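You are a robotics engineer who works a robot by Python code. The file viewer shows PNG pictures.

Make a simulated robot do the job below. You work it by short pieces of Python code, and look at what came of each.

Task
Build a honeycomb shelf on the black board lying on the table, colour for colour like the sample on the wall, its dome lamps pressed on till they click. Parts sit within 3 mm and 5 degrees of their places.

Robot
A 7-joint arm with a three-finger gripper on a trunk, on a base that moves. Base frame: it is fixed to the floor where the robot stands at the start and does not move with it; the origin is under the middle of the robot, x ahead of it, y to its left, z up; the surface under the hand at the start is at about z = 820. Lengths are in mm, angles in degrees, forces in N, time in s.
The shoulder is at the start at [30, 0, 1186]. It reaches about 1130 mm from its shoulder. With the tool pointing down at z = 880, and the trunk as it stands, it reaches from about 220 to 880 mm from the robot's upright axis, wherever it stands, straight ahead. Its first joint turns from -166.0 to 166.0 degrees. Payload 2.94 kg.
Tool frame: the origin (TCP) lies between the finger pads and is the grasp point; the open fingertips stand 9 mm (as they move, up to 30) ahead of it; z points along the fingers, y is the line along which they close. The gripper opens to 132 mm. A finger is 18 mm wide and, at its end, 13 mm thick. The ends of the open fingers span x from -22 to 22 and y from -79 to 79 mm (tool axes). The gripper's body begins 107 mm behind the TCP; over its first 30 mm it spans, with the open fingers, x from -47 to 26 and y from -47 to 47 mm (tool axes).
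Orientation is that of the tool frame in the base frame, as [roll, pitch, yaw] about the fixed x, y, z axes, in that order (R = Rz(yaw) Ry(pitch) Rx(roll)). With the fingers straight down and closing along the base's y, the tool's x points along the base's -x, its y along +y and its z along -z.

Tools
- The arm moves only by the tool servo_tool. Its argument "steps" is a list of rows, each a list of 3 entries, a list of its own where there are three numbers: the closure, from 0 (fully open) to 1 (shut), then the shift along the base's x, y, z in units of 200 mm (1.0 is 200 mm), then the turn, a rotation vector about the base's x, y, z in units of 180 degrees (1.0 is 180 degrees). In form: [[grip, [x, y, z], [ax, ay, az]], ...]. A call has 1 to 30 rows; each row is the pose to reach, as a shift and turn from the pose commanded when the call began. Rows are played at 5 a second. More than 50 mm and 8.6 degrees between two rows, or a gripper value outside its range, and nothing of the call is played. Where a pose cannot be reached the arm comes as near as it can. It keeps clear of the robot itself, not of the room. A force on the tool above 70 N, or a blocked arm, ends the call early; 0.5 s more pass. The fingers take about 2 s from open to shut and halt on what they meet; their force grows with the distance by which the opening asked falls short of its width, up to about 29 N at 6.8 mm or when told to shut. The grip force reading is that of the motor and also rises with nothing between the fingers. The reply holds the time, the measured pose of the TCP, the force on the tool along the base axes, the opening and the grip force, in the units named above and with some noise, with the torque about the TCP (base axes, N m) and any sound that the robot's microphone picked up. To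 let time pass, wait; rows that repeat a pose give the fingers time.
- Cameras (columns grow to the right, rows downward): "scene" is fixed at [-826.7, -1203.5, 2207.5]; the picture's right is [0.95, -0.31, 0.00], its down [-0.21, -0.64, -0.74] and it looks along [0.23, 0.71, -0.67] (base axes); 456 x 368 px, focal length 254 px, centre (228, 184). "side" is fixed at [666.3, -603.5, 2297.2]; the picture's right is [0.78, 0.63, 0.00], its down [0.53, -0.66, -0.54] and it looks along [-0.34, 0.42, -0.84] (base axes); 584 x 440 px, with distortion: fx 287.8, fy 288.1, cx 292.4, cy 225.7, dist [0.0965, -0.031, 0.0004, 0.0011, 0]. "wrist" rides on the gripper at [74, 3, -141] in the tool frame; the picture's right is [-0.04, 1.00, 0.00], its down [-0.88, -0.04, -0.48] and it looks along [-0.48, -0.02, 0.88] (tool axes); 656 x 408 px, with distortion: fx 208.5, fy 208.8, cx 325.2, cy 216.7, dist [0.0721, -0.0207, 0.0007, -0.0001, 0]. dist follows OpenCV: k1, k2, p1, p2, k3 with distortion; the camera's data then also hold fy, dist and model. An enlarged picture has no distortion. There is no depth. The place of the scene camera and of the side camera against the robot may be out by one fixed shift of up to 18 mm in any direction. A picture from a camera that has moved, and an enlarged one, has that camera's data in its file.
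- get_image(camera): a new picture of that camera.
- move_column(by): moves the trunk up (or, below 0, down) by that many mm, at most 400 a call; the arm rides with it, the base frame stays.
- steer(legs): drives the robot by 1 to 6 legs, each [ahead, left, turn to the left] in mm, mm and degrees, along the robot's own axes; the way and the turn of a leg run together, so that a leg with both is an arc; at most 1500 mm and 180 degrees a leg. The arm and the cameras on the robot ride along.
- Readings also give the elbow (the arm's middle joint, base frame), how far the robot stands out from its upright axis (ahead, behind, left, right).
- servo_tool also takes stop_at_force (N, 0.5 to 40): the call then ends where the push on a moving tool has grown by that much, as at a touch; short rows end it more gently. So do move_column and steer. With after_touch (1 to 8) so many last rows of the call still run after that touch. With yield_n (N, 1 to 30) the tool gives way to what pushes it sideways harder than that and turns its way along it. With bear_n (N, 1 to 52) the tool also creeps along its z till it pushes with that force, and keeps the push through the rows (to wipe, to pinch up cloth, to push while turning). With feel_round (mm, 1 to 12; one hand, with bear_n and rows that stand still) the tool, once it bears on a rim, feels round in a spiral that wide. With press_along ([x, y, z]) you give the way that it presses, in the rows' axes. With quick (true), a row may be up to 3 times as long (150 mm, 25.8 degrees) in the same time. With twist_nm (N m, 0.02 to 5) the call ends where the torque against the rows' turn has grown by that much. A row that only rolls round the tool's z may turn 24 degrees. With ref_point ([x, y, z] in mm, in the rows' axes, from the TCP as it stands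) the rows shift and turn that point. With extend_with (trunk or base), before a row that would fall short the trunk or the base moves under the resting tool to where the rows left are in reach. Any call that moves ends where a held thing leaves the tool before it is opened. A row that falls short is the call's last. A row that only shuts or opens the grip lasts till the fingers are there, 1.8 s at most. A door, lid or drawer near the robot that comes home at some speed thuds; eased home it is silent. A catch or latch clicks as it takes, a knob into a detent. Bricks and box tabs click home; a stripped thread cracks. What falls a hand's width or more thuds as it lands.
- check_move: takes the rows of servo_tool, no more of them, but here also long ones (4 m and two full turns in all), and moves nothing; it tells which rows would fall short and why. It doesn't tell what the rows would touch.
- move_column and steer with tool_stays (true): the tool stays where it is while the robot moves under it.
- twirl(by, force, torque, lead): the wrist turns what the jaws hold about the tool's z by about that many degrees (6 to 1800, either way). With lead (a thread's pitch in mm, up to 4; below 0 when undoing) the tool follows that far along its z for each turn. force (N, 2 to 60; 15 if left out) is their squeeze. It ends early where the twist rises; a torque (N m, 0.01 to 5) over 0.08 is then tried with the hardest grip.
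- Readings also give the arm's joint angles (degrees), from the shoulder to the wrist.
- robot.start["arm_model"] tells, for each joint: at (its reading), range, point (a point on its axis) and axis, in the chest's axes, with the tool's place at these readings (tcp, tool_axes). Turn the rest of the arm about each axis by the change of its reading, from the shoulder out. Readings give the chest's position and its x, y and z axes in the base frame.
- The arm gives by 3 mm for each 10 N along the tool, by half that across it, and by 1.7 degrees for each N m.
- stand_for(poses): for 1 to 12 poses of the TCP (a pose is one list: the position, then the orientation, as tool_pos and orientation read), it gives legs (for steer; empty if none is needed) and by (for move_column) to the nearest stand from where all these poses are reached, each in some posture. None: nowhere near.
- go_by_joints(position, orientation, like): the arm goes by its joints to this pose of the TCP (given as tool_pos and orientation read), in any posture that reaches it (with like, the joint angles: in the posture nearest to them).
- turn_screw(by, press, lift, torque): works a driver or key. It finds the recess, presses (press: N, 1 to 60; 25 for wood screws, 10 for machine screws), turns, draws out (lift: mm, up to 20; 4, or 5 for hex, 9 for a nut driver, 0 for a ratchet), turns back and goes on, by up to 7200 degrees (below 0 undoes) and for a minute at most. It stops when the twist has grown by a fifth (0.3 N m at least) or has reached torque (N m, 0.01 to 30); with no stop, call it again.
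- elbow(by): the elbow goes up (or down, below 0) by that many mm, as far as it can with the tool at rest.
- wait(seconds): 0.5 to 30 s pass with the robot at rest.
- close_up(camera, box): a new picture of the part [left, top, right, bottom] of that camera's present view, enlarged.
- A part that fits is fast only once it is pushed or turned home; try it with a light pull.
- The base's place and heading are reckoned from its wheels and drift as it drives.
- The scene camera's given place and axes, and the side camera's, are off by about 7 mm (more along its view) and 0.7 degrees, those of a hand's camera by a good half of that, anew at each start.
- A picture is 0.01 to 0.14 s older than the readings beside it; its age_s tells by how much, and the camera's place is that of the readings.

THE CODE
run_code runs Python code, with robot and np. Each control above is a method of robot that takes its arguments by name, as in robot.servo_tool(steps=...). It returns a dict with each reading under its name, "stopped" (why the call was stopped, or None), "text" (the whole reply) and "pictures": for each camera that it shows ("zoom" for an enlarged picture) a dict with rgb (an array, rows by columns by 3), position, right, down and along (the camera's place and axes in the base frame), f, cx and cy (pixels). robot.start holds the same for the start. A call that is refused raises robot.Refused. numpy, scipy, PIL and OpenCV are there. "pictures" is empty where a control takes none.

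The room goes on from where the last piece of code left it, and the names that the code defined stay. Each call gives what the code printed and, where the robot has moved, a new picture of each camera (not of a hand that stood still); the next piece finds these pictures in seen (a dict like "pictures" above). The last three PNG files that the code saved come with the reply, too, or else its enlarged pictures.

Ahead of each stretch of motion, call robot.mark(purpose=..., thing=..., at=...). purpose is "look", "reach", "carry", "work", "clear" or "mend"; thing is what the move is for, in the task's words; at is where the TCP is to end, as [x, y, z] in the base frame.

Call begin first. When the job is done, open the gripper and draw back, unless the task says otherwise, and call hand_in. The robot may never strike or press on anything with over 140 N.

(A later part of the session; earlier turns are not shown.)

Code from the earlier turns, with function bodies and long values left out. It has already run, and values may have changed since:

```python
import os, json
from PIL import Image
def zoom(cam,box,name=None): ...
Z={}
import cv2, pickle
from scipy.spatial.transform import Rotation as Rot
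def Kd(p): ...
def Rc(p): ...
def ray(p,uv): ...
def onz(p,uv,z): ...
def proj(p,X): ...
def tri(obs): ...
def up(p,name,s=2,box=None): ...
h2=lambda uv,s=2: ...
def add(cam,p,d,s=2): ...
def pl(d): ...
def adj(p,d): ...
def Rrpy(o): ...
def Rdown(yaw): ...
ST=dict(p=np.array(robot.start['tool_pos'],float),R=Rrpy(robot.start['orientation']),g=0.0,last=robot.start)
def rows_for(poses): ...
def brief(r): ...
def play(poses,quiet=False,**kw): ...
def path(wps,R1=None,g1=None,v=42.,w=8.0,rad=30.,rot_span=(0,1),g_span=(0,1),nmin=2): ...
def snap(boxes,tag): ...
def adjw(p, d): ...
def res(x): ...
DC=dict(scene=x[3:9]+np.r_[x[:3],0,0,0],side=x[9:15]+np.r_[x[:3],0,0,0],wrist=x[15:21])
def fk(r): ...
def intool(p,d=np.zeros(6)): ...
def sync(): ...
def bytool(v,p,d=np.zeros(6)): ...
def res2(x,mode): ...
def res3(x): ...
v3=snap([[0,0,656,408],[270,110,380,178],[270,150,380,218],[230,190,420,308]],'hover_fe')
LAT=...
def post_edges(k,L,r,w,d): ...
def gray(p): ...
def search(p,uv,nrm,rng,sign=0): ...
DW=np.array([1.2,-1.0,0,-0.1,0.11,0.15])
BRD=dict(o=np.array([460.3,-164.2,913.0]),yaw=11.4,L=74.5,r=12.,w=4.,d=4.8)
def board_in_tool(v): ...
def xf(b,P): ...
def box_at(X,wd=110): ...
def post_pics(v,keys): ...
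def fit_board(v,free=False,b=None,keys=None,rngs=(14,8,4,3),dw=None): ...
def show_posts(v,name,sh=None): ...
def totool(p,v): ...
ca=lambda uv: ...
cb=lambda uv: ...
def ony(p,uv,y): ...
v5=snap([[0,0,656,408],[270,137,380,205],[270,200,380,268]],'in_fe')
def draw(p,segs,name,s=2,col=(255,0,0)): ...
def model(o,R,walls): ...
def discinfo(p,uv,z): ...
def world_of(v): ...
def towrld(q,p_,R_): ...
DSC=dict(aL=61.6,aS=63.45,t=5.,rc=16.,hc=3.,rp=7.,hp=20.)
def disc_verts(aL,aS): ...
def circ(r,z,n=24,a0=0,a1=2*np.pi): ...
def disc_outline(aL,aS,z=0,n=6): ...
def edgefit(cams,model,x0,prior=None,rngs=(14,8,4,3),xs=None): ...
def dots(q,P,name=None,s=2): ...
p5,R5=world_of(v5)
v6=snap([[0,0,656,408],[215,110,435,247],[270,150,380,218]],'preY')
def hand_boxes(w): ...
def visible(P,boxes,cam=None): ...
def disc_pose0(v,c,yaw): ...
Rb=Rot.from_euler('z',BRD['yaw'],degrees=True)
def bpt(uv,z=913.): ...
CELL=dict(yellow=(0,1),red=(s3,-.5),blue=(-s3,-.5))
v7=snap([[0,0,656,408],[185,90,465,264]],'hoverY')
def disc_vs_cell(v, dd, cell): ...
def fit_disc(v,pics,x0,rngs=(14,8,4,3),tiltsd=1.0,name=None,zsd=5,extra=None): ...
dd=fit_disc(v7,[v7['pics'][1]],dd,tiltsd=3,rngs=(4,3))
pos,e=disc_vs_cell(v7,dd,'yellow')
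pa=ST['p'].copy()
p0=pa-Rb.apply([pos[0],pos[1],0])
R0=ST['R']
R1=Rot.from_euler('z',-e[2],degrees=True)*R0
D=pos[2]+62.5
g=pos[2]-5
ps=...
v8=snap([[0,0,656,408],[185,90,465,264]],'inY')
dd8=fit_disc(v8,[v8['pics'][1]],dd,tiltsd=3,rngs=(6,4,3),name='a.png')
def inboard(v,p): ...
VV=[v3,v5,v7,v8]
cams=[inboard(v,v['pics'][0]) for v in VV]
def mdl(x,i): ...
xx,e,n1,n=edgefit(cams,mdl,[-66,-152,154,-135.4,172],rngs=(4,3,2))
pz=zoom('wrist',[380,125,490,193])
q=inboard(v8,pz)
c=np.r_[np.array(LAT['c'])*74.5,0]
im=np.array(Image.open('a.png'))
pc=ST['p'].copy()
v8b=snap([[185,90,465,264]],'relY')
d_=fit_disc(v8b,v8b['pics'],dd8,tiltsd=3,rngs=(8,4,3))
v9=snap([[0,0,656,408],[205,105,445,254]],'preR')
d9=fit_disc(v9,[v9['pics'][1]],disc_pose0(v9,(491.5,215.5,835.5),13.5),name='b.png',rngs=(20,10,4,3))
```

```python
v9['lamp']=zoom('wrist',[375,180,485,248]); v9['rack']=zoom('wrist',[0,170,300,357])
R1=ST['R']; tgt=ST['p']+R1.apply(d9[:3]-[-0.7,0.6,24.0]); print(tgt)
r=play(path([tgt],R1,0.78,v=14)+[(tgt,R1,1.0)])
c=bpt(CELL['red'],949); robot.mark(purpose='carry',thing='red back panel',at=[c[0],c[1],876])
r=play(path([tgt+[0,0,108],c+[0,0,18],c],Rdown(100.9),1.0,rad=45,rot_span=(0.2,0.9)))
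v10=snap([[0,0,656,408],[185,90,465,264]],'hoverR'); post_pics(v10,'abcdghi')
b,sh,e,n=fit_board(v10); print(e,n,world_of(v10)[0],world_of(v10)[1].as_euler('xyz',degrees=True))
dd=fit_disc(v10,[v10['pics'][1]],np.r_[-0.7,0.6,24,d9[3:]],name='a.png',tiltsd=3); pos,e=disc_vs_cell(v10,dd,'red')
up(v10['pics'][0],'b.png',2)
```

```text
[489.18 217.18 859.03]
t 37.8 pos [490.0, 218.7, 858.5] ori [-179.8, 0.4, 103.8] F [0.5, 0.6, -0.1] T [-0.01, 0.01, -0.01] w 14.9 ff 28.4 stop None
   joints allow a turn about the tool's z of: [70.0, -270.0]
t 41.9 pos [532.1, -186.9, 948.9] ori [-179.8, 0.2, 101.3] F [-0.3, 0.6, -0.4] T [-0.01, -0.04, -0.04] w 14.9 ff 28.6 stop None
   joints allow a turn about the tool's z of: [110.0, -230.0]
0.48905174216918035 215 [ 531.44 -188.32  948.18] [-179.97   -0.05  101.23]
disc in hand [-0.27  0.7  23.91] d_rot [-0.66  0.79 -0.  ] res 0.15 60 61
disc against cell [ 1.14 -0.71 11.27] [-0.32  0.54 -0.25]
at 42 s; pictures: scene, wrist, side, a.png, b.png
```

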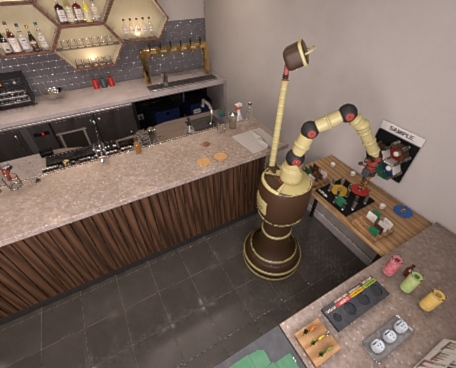

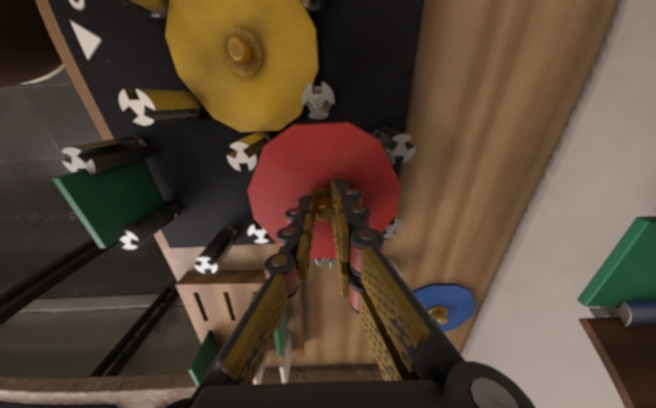

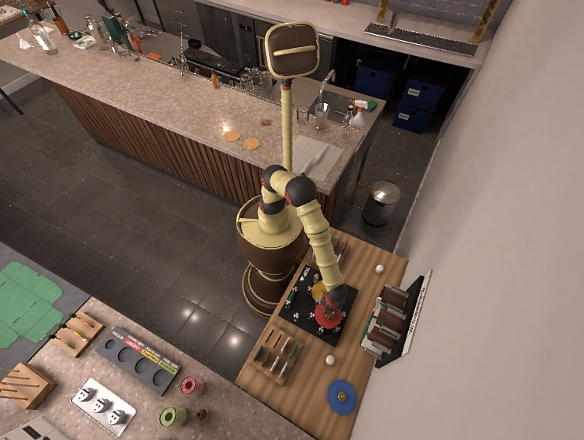

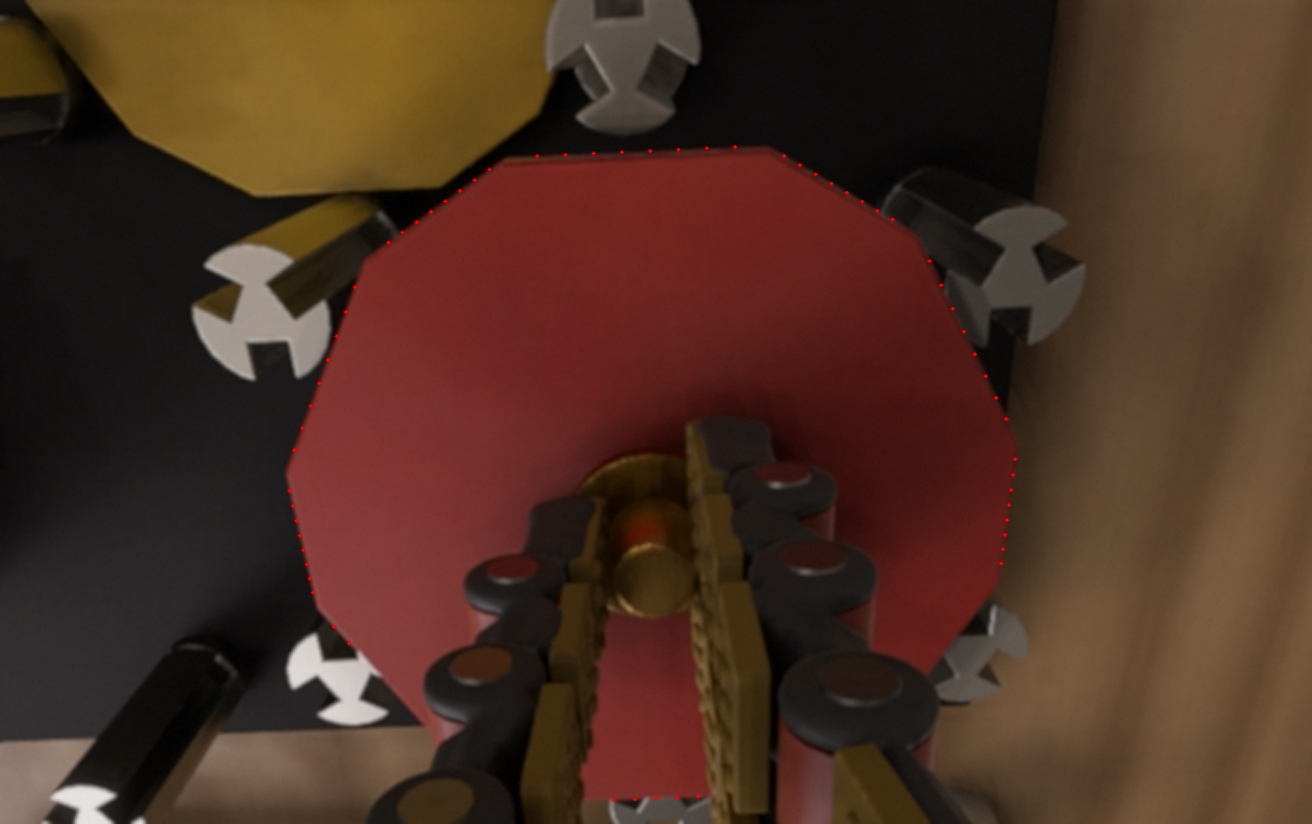

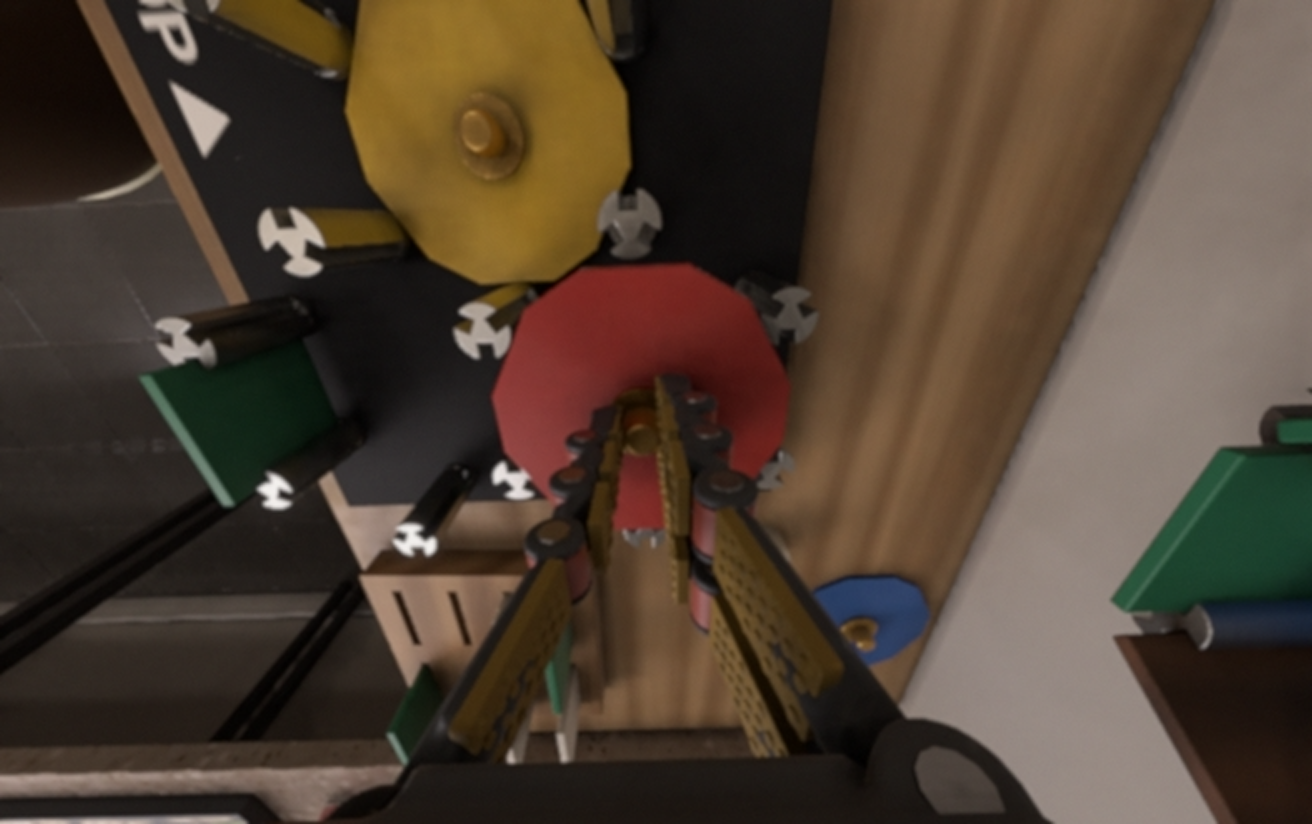

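```python
PLACED=['ef']
def wall_frame(w_):
    a,b_=[np.r_[np.array(LAT[k])*BRD['L'],0] for k in w_]; d=(b_-a)/BRD['L']; return (a+b_)/2,np.c_[d,[-d[1],d[0],0],[0,0,1]]
def board_vis(v,b,P,held=None):
    """P in the board's frame"""
    Pt=xf(b,P); ok=visible(Pt,hand_boxes(v['w'])); c=intool(robot.start['pictures']['wrist'],DW)['position']
    if held is not None: ok&=held(Pt,c)
    cb=Rot.from_rotvec(b[3:]).inv().apply(c-b[:3])
    for w_ in PLACED:
        m,R=wall_frame(w_); ok&=visible((P-m)@R,[((-33.5,33.5),(-4.5,4.5),(-60,21))],cam=(cb-m)@R)
    return ok
def held_disc(dd):
    def f(Pt,c):
        Ri=Rot.from_rotvec(dd[3:]).inv(); P=Ri.apply(Pt-dd[:3]); cc=Ri.apply(c-dd[:3]); ok=np.ones(len(P),bool)
        for z in(0,-5):
            t=(z-cc[2])/(P[:,2]-cc[2]); Q=cc+(P-cc)*t[:,None]; ok&=~((t<1)&(t>0)&(np.hypot(Q[:,0],Q[:,1])<66))
        return ok
    return f
held_plate=lambda Pt,c:visible(Pt,[((-35,34),(-4,4),(-5,79))])
def see_board(v,held=None,name=None,quiet=False):
    b=board_in_tool(v); v['posts']={}; sh=[BRD[k] for k in 'rwd']
    for k in LAT:
        P=post_edges(k,BRD['L'],*sh)[0]; X=xf(b,P.mean(0)); q=intool(robot.start['pictures']['wrist'],DW)
        if (X-q['position'])@q['along']<40 or np.degrees(np.arccos(((X-q['position'])@q['along'])/np.linalg.norm(X-q['position'])))>60: continue
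        bx,uv=box_at(X)
        if 25<uv[0]<631 and 18<uv[1]<380 and board_vis(v,b,P,held).mean()>0.45: v['posts'][k]=zoom('wrist',bx)
    keys=list(v['posts']); cams=[intool(v['posts'][k],DW) for k in keys]; E=[post_edges(k,BRD['L'],*sh) for k in keys]; R0=Rot.from_rotvec(b[3:]); MK=[board_vis(v,b,e[0],held) for e in E]
    piv=np.array([0,0,80.])
    def pose(x):
        dR=Rot.from_rotvec(np.radians(x[3:6])); return np.r_[piv+dR.apply(b[:3]-piv)+x[:3],(dR*R0).as_rotvec()]
    def mdl(x,i):
        bb=pose(x); return xf(bb,E[i][0]),Rot.from_rotvec(bb[3:]).apply(E[i][1]),MK[i]
    x,e,n1,n=edgefit(cams,mdl,np.zeros(6),prior=lambda x:np.r_[x[:3]/3,x[3:]/.25]*.5,rngs=(20,12,6,3,3))
    v['b']=pose(x); p_,R_=world_of(v)
    if not quiet: print('posts',''.join(keys),'res %.2f'%e,n1,n,'hand',p_,R_.as_euler('xyz',degrees=True))
    if name: show_posts(v,name)
    v['fitq']=(e,n1,n); return v['b']
see_board(v10,held_disc(dd),'a.png'); pos,e=disc_vs_cell(v10,dd,'red')
def lower_disc(v,pos,e):
    ST['p']=world_of(v)[0]
    pa=ST['p'].copy(); p0=pa-Rb.apply([pos[0]+.2,pos[1],0]); R0=ST['R']; R1=Rot.from_euler('z',-e[2],degrees=True)*R0
    D=pos[2]+61; g=pos[2]-5
    ps=[((pa+p0)/2-[0,0,1.2],Rot.from_euler('z',-e[2]/2,degrees=True)*R0,1.0)]+[(p0-[0,0,d],R1,1.0) for d in [3,g-1,g+1.5,g+4.5]+list(np.linspace(g+9,D-5,12))+[D-2,D-.3,D+1,D+2,D+3]]
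    r=play(ps,stop_at_force=4); ST['p']=np.r_[p0[:2],r['tool_pos'][2]]; ST['R']=R1; return r
assert v10['fitq'][0]<.6 and np.hypot(*pos[:2])<3
r=lower_disc(v10,pos,e)
v11=snap([[0,0,656,408],[185,90,465,264]],'inR'); see_board(v11); dd8=fit_disc(v11,[v11['pics'][1]],dd,tiltsd=3,rngs=(6,4,3),name='b.png'); disc_vs_cell(v11,dd8,'red')
```

```text
posts ghdefki res 0.55 222 324 hand [ 531.44 -188.23  948.32] [-179.99    0.06  101.26]
disc against cell [ 1.16 -0.67 11.41] [-0.43  0.53 -0.22]
t 46.8 pos [530.5, -186.6, 876.5] ori [-179.8, 0.2, 101.3] F [0.0, 0.1, -0.1] T [-0.01, -0.05, -0.01] w 14.9 ff 28.9 stop stopped in row 22: the force on the tool changed by as much as was asked; the commanded pose now lies on the row's line, as far along as the tool got
   joints allow a turn about the tool's z of: [110.0, -230.0] | stopped in row 22: the force on the tool changed by as much as was asked; the commanded pose now lies on the row's line, as far along as the tool got
posts ghfi res 0.77 111 194 hand [ 529.58 -187.82  876.92] [179.91   0.2  101.28]
disc in hand [-0.41  0.73 23.65] d_rot [ 0.14 -0.21 -0.09] res 0.10 55 60
disc against cell [ -0.5   -0.09 -59.73] [-0.43  0.21 -0.29]
at 47 s; pictures: scene, wrist, side, a.png, b.png
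```

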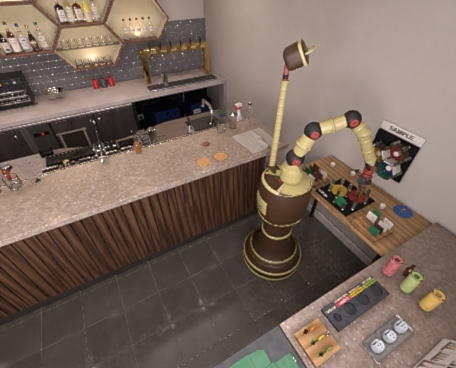

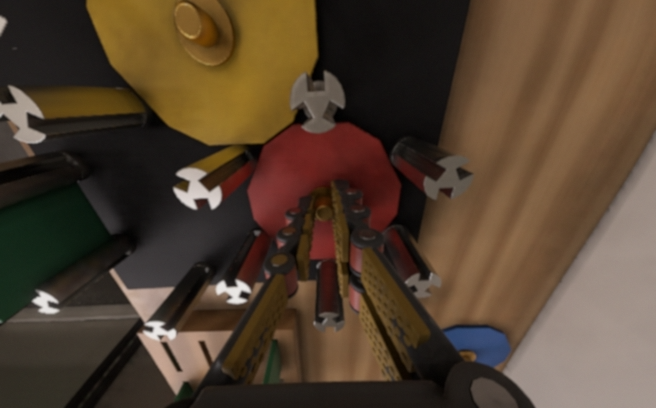

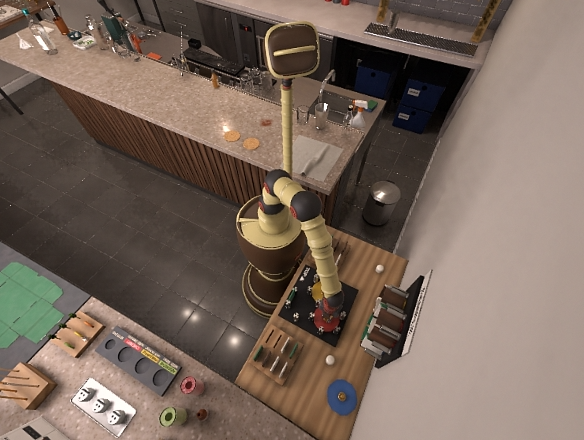

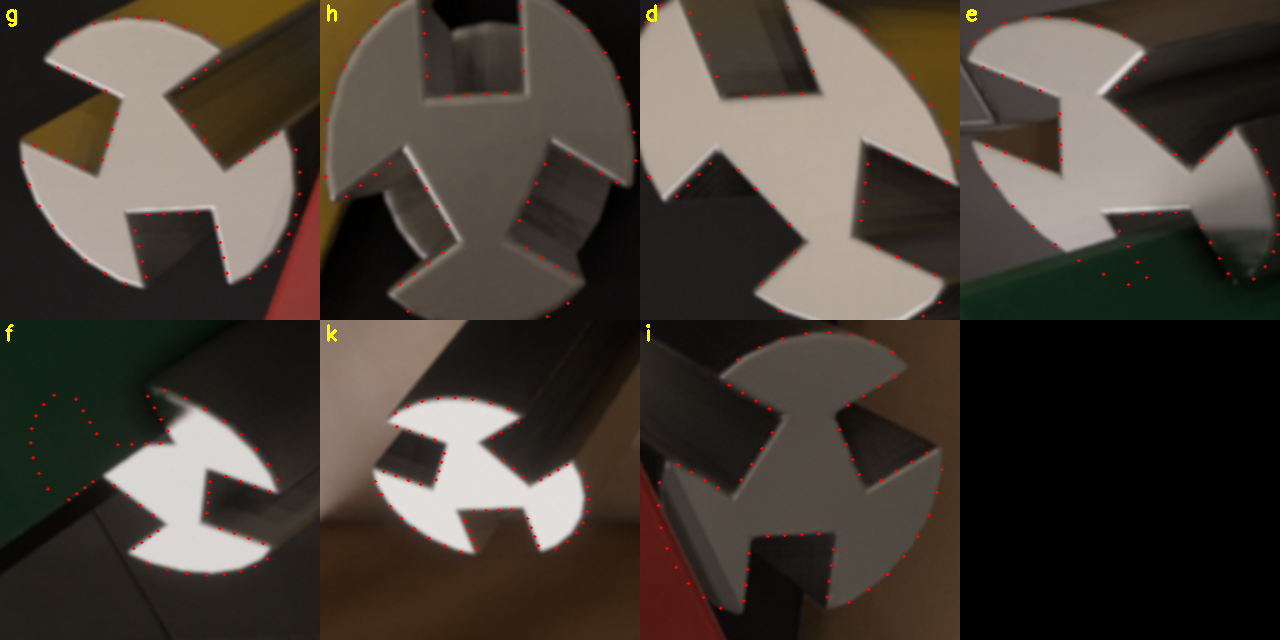

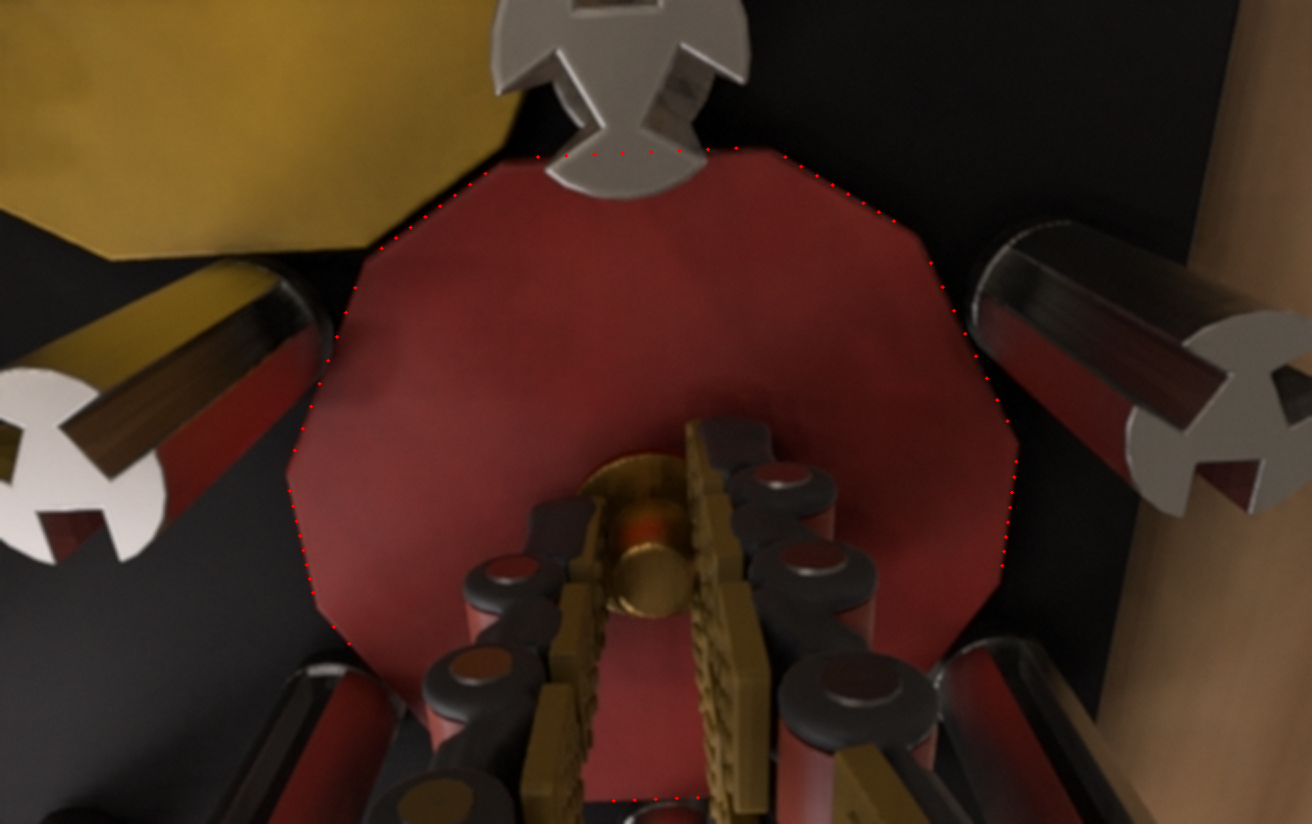

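```python
def height_of(q,top,bot,ztop):
    X=onz(q,h2(top),ztop)[0]; zs=np.linspace(0,10,201); uv=proj(q,X-np.outer(zs,[0,0,1])); d=np.linalg.norm(uv-h2(bot),axis=1); return round(zs[d.argmin()],2),round(d.min(),1)
q=towrld(intool(v5['db'],DW),p5,R5); print([height_of(q,t,b_,835.5) for b_,t in[((205,374),(232,404)),((142,489),(167,517)),((440,208),(469,237)),((652,139),(681,167)),((943,131),(975,157))]])
q=towrld(intool(v5['dy'],DW),p5,R5); print([height_of(q,t,b_,835.5) for b_,t in[((386,186),(406,213)),((582,112),(603,143)),((886,106),(905,136))]])
def bright(p,name,s=2,g=.5):
    im=cv2.resize(np.clip((p['rgb']/255.)**g*330,0,255).astype(np.uint8),None,fx=s,fy=s,interpolation=cv2.INTER_CUBIC); Image.fromarray(im).save(name); return im
pz=zoom('wrist',[40,160,190,253]); im=bright(pz,'a.png'); q=inboard(v11,pz); m,R=wall_frame('ef')
for z,col in((-60,(255,0,0)),(-66,(0,255,0))):
    for u in (proj(q,m+np.c_[np.full(8,3.),np.linspace(-24,24,8),np.full(8,z)])+.5)*2-.5: cv2.circle(im,(int(u[0]*16),int(u[1]*16)),20,col,-1,cv2.LINE_AA,4)
Image.fromarray(im).save('a.png')
bright(zoom('wrist',[120,70,260,157]),'b.png'); bright(v5['db'],'c.png',g=.7)
```

```text
[(np.float64(5.15), np.float64(0.3)), (np.float64(4.85), np.float64(0.4)), (np.float64(4.9), np.float64(1.0)), (np.float64(4.55), np.float64(1.8)), (np.float64(4.35), np.float64(1.1))]
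[(np.float64(4.65), np.float64(2.1)), (np.float64(5.05), np.float64(0.2)), (np.float64(4.5), np.float64(1.8))]
at 47 s; pictures: a.png, b.png, c.png
```

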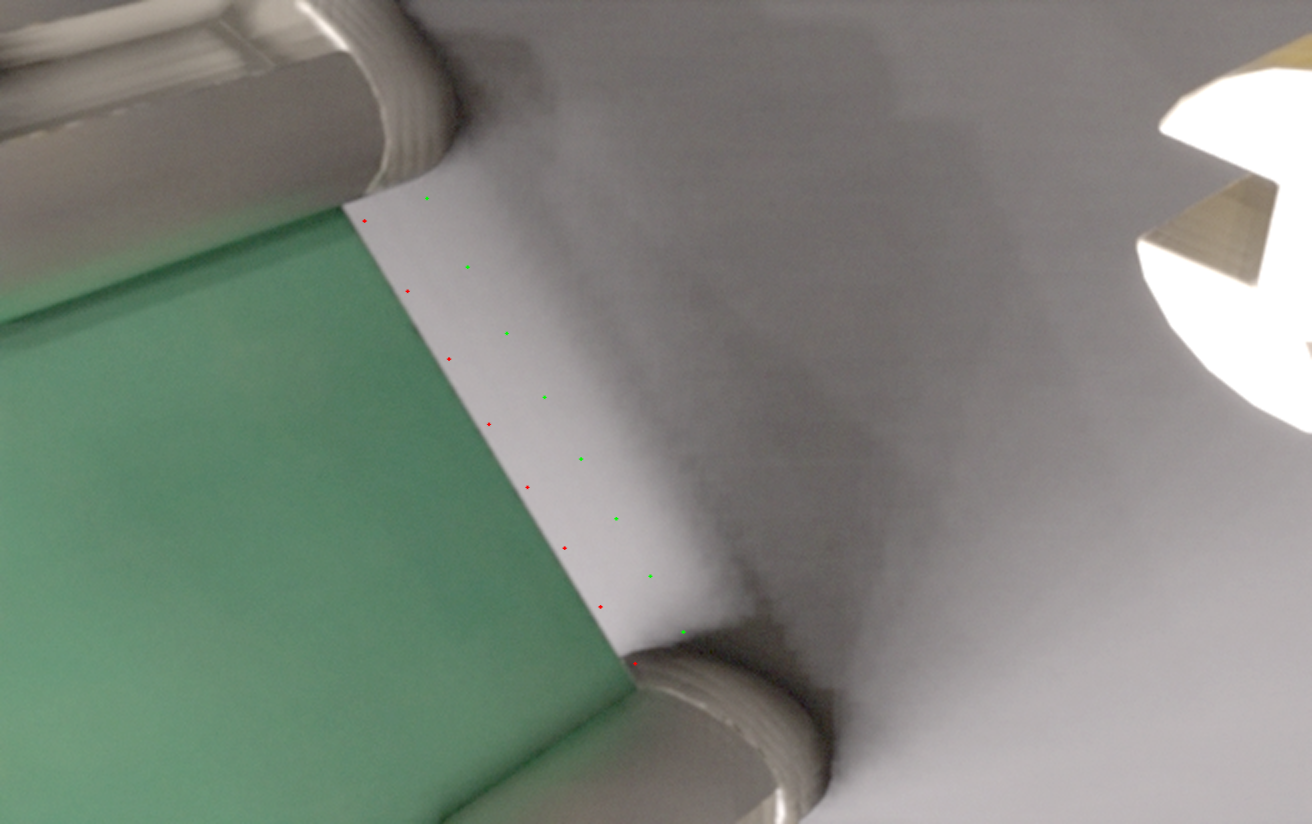

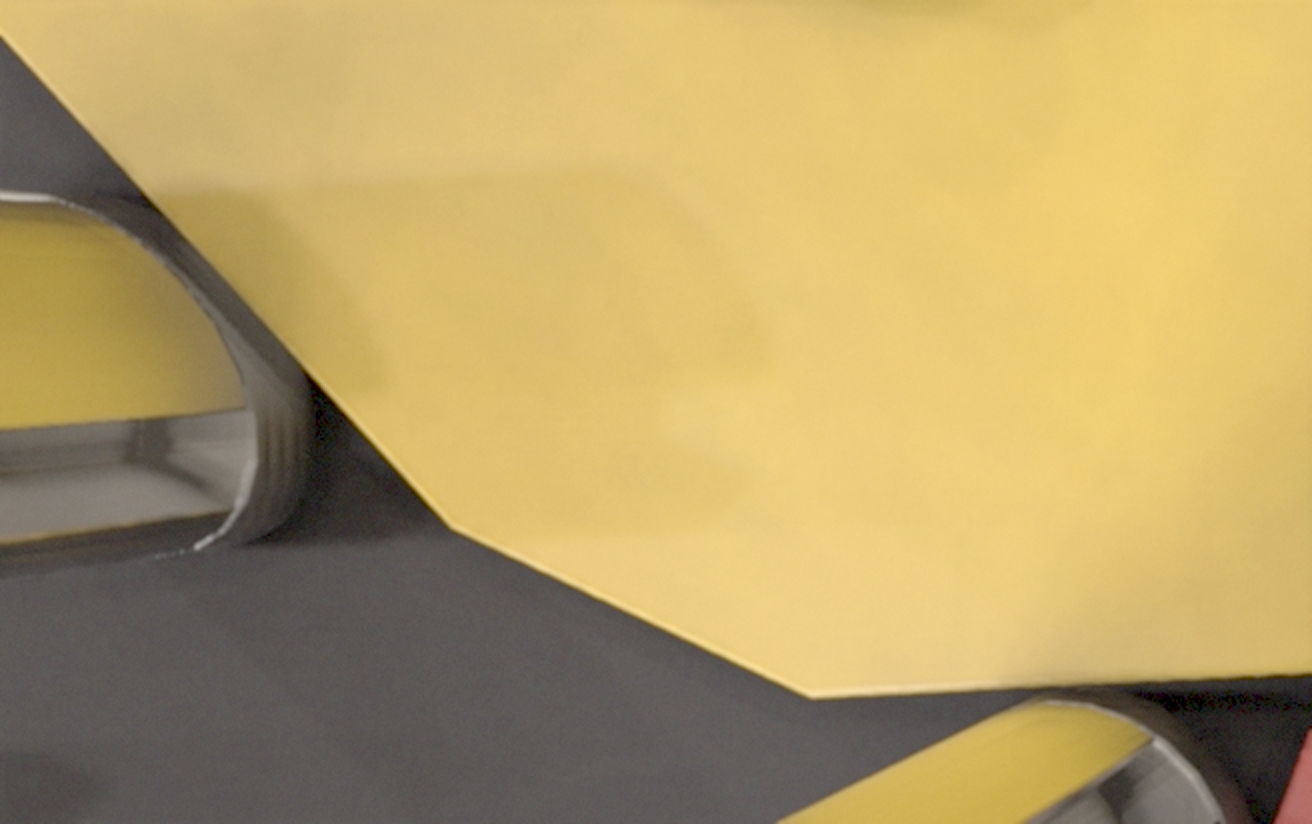

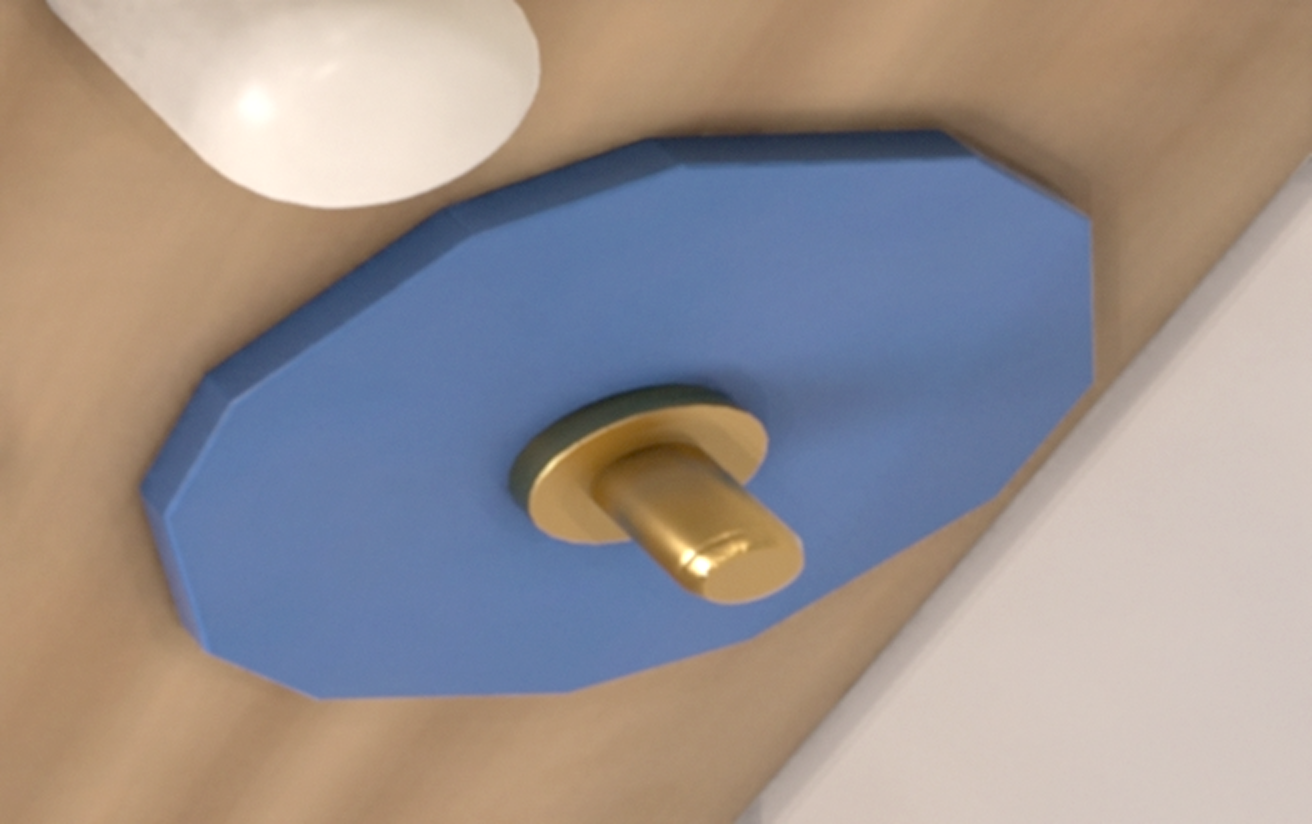

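```python
ph,Rh=world_of(v11)
def refit_cam(p,key,uvs=None):
    return adj(p,DC[key])
Z['hs']=zoom('scene',[340,140,400,200]); Z['hd']=zoom('side',[290,260,387,333])
off=np.array([461.55,-161.16,912.59])-BRD['o']
def hb(x0,x1,y0,y1,z): return ph+off+Rh.apply([[x0,y0,z],[x1,y0,z],[x1,y1,z],[x0,y1,z],[x0,y0,z]])
segs=[hb(-70,30,-60,60,-150),hb(-70,70,-70,70,-268)]
draw(adj(Z['hd'],DC['side']),segs,'a.png'); draw(adj(Z['hs'],DC['scene']),segs,'b.png')
q=towrld(intool(v6['db'],DW),v6['p'],v6['R'])
print('table edge u',[Rb.inv().apply(X)[0] for X in onz(q,h2([(1150,5),(765,815)]),830.5)],'peg',Rb.inv().apply([768.9,-407.6,0]))
q=inboard(v10,v10['pics'][0]); print(Rb.inv().apply(BRD['o']))
```

```text
table edge u [np.float64(749.7446420897177), np.float64(749.839546365149)] peg [ 673.17 -551.54    0.  ]
[ 418.76 -251.94  913.  ]
at 47 s; pictures: a.png, b.png
```

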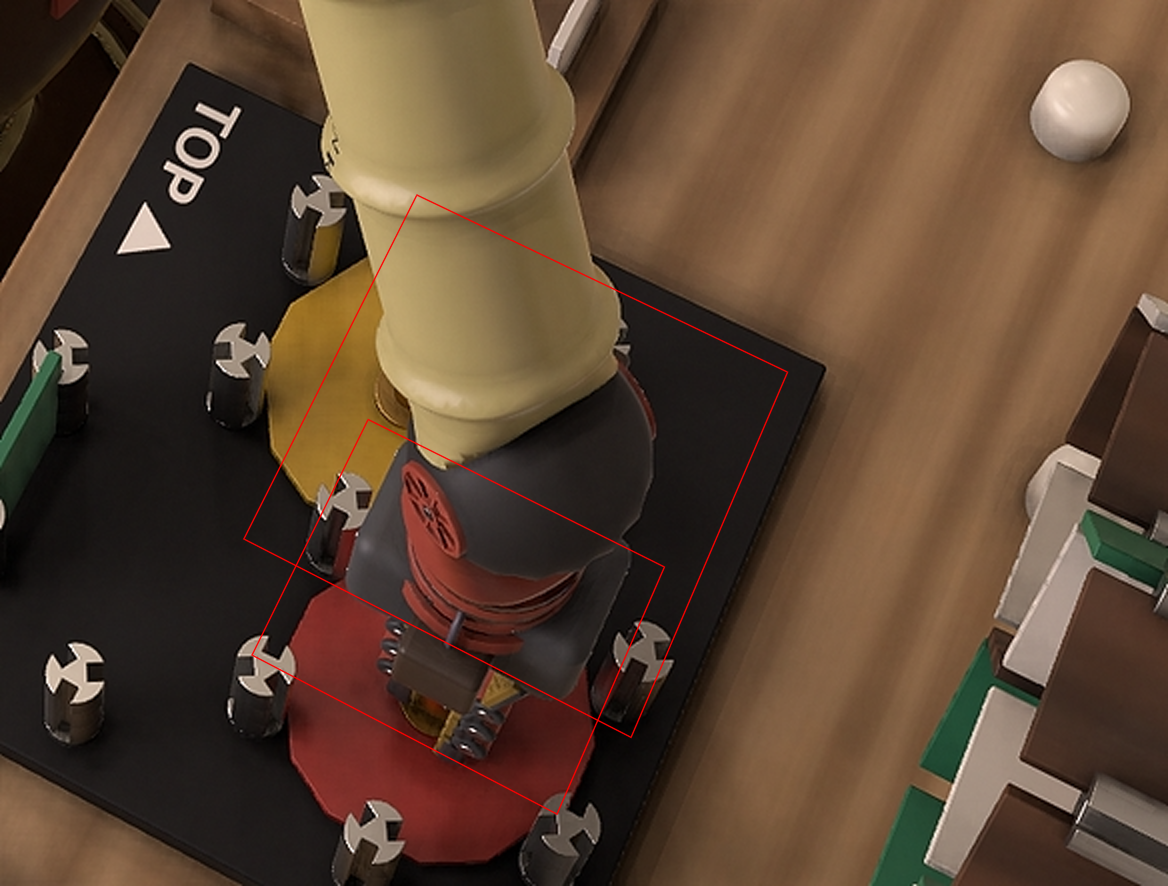

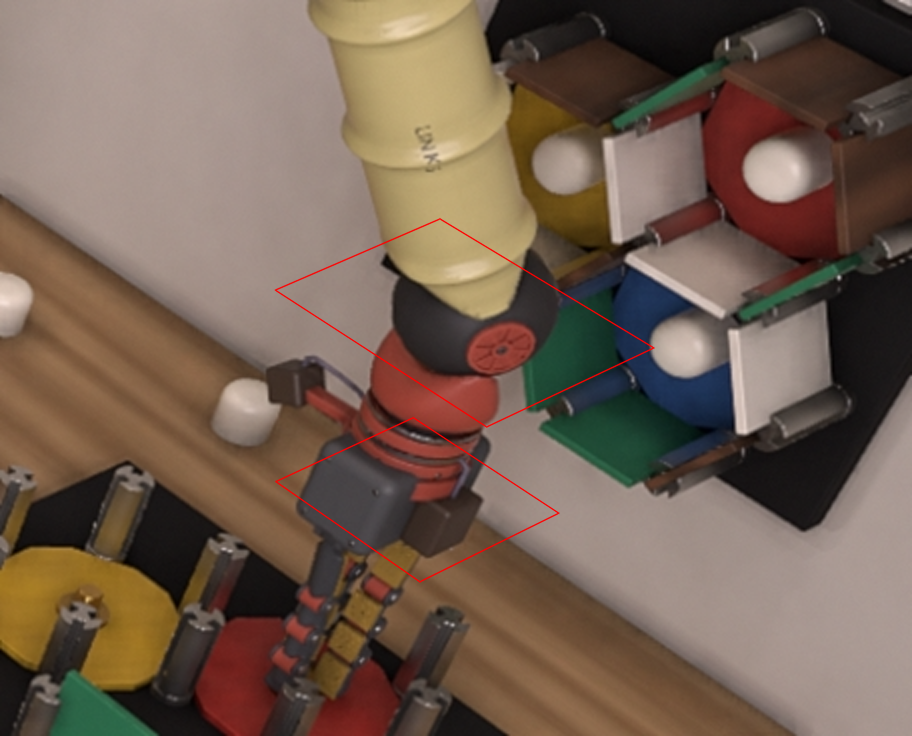

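```python
pc=ST['p'].copy()
robot.mark(purpose='clear',thing='red back panel',at=[pc[0],pc[1],955])
r=play([(pc,ST['R'],0.78)],quiet=True)
robot.mark(purpose='reach',thing='blue back panel',at=[768.7,-407.6,859])
ps=path([pc+[0,0,86],(632,-380,963),(768.7,-407.6,950),(768.7,-407.6,890)],Rdown(191.3),0.73,rad=60,g_span=(0.1,0.7),rot_span=(0.14,0.9))
print(len(ps),robot.check_move(steps=rows_for(ps))['text'])
r=play(ps)
v12=snap([[0,0,656,408],[205,105,445,254]],'preB')
d12=fit_disc(v12,[v12['pics'][1]],disc_pose0(v12,(768.9,-407.6,835.5),11.3),name='b.png',rngs=(20,10,4,3))
print(r['joint angles'],v12['R'].inv().apply(v12['pics'][0]['position']-v12['p']))
```

```text
20 every row is in reach
t 52.6 pos [768.3, -404.9, 889.1] ori [180.0, 0.1, -168.4] F [-0.4, 0.1, -0.3] T [-0.02, -0.02, -0.04] w 35.7 ff 0.0 stop None
   joints allow a turn about the tool's z of: [210.0, -130.0]
disc in hand [-2.55  0.32 40.8 ] d_rot [-0.44 -0.46  4.  ] res 0.18 10 12
[28.9, 68.5, 8.4, 34.8, 0.1, 67.8, -40.5] [  73.65    4.04 -141.83]
at 53 s; pictures: scene, wrist, side, b.png
```

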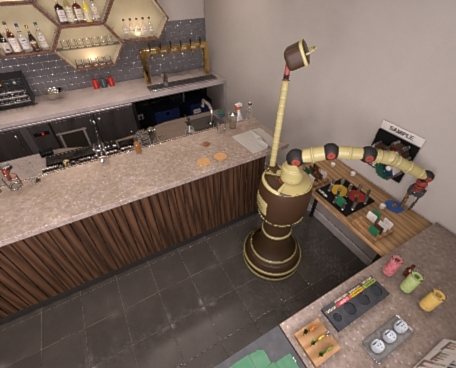

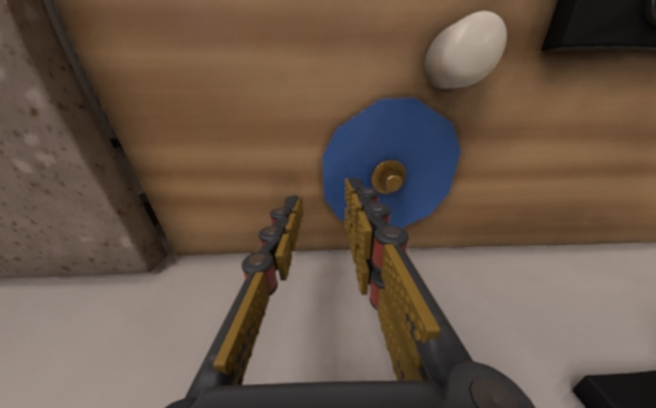

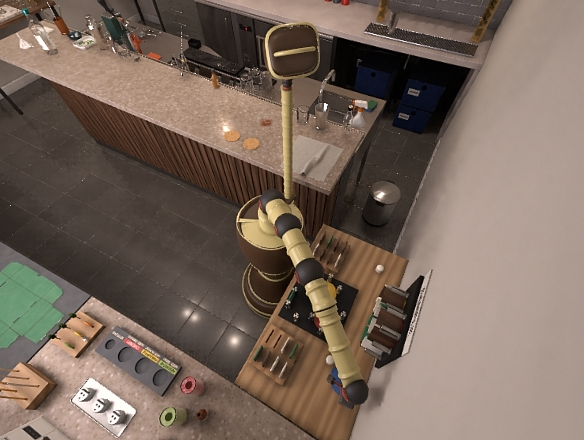

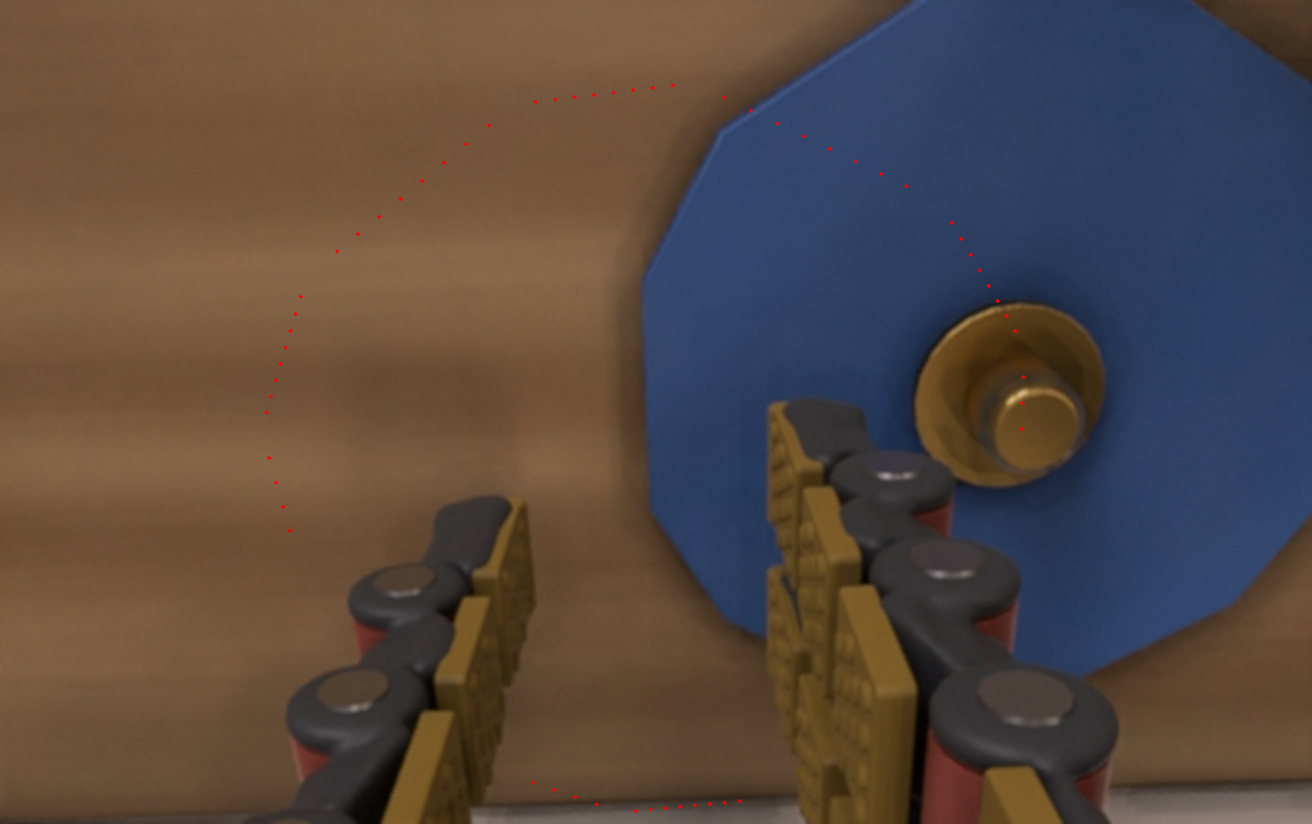

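```python
print(ST['last']['text'])
v12['d2']=zoom('wrist',[280,85,520,234])
q=intool(v12['pics'][1],DW); c=onz(q,h2((1010,395)),50)[0]; print(c)
x0=disc_pose0(v12,(768.9,-407.6,835.5),11.3); x0[:2]=c[:2]
d12=fit_disc(v12,[v12['d2']],x0,name='b.png',rngs=(20,10,4,3))
print('blue now',v12['p']+v12['R'].apply(d12[:3]),(v12['R']*Rot.from_rotvec(d12[3:])).as_euler('xyz',degrees=True))
for v,uv in((v10,(858,634)),):
    print('blue from v10',onz(towrld(intool(v['pics'][0],DW),*world_of(v)),h2(uv),845))
Z['discs2']=zoom('side',[280,345,370,425]); up(Z['discs2'],'a.png',2)
Z['sA2']=zoom('scene',[345,180,421,241]); up(Z['sA2'],'c.png',2)
print(sorted(os.listdir('pics'))[-12:])
```

```text
time: 52.6
tool_pos: [768.3, -404.9, 889.1]
orientation: [180.0, 0.1, -168.4]
ft_force: [-0.4, 0.1, -0.3]
torque: [-0.02, -0.02, -0.04]
gripper_width: 35.7
finger_force: 0.0
joint angles: [28.9, 68.5, 8.4, 34.8, 0.1, 67.8, -40.5]
elbow: [412.3, -209.6, 1276.6]
joints allow a turn about the tool's z of: [210.0, -130.0]
trunk travel left (down, up): [-250.0, 290.0]
robot x, y, heading: [0.9, 2.2, -0.1]
stands out: [827.0, 270.0, 270.0, 464.0]
chest position: [8.1, -2.6, 1185.1]
chest axes: [[1.0, 0.0, -0.0065], [0.0, 1.0, 0.0024], [0.0065, -0.0024, 1.0]]
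[10.87 61.59 50.  ]
disc in hand [10.24 61.73 54.28] d_rot [-0.54 -0.23 -0.33] res 0.18 75 75
blue now [ 745.95 -346.47  834.8 ] [-0.53 -0.24 10.98]
blue from v10 [[ 762.46 -405.99  845.  ]]
['180_scene.json', '180_scene.png', '180_side.json', '180_side.png', '180_wrist.json', '180_wrist.png', '181_zoom.json', '181_zoom.png', '182_zoom.json', '182_zoom.png', '183_zoom.json', '183_zoom.png']
at 53 s; pictures: b.png, a.png, c.png
```

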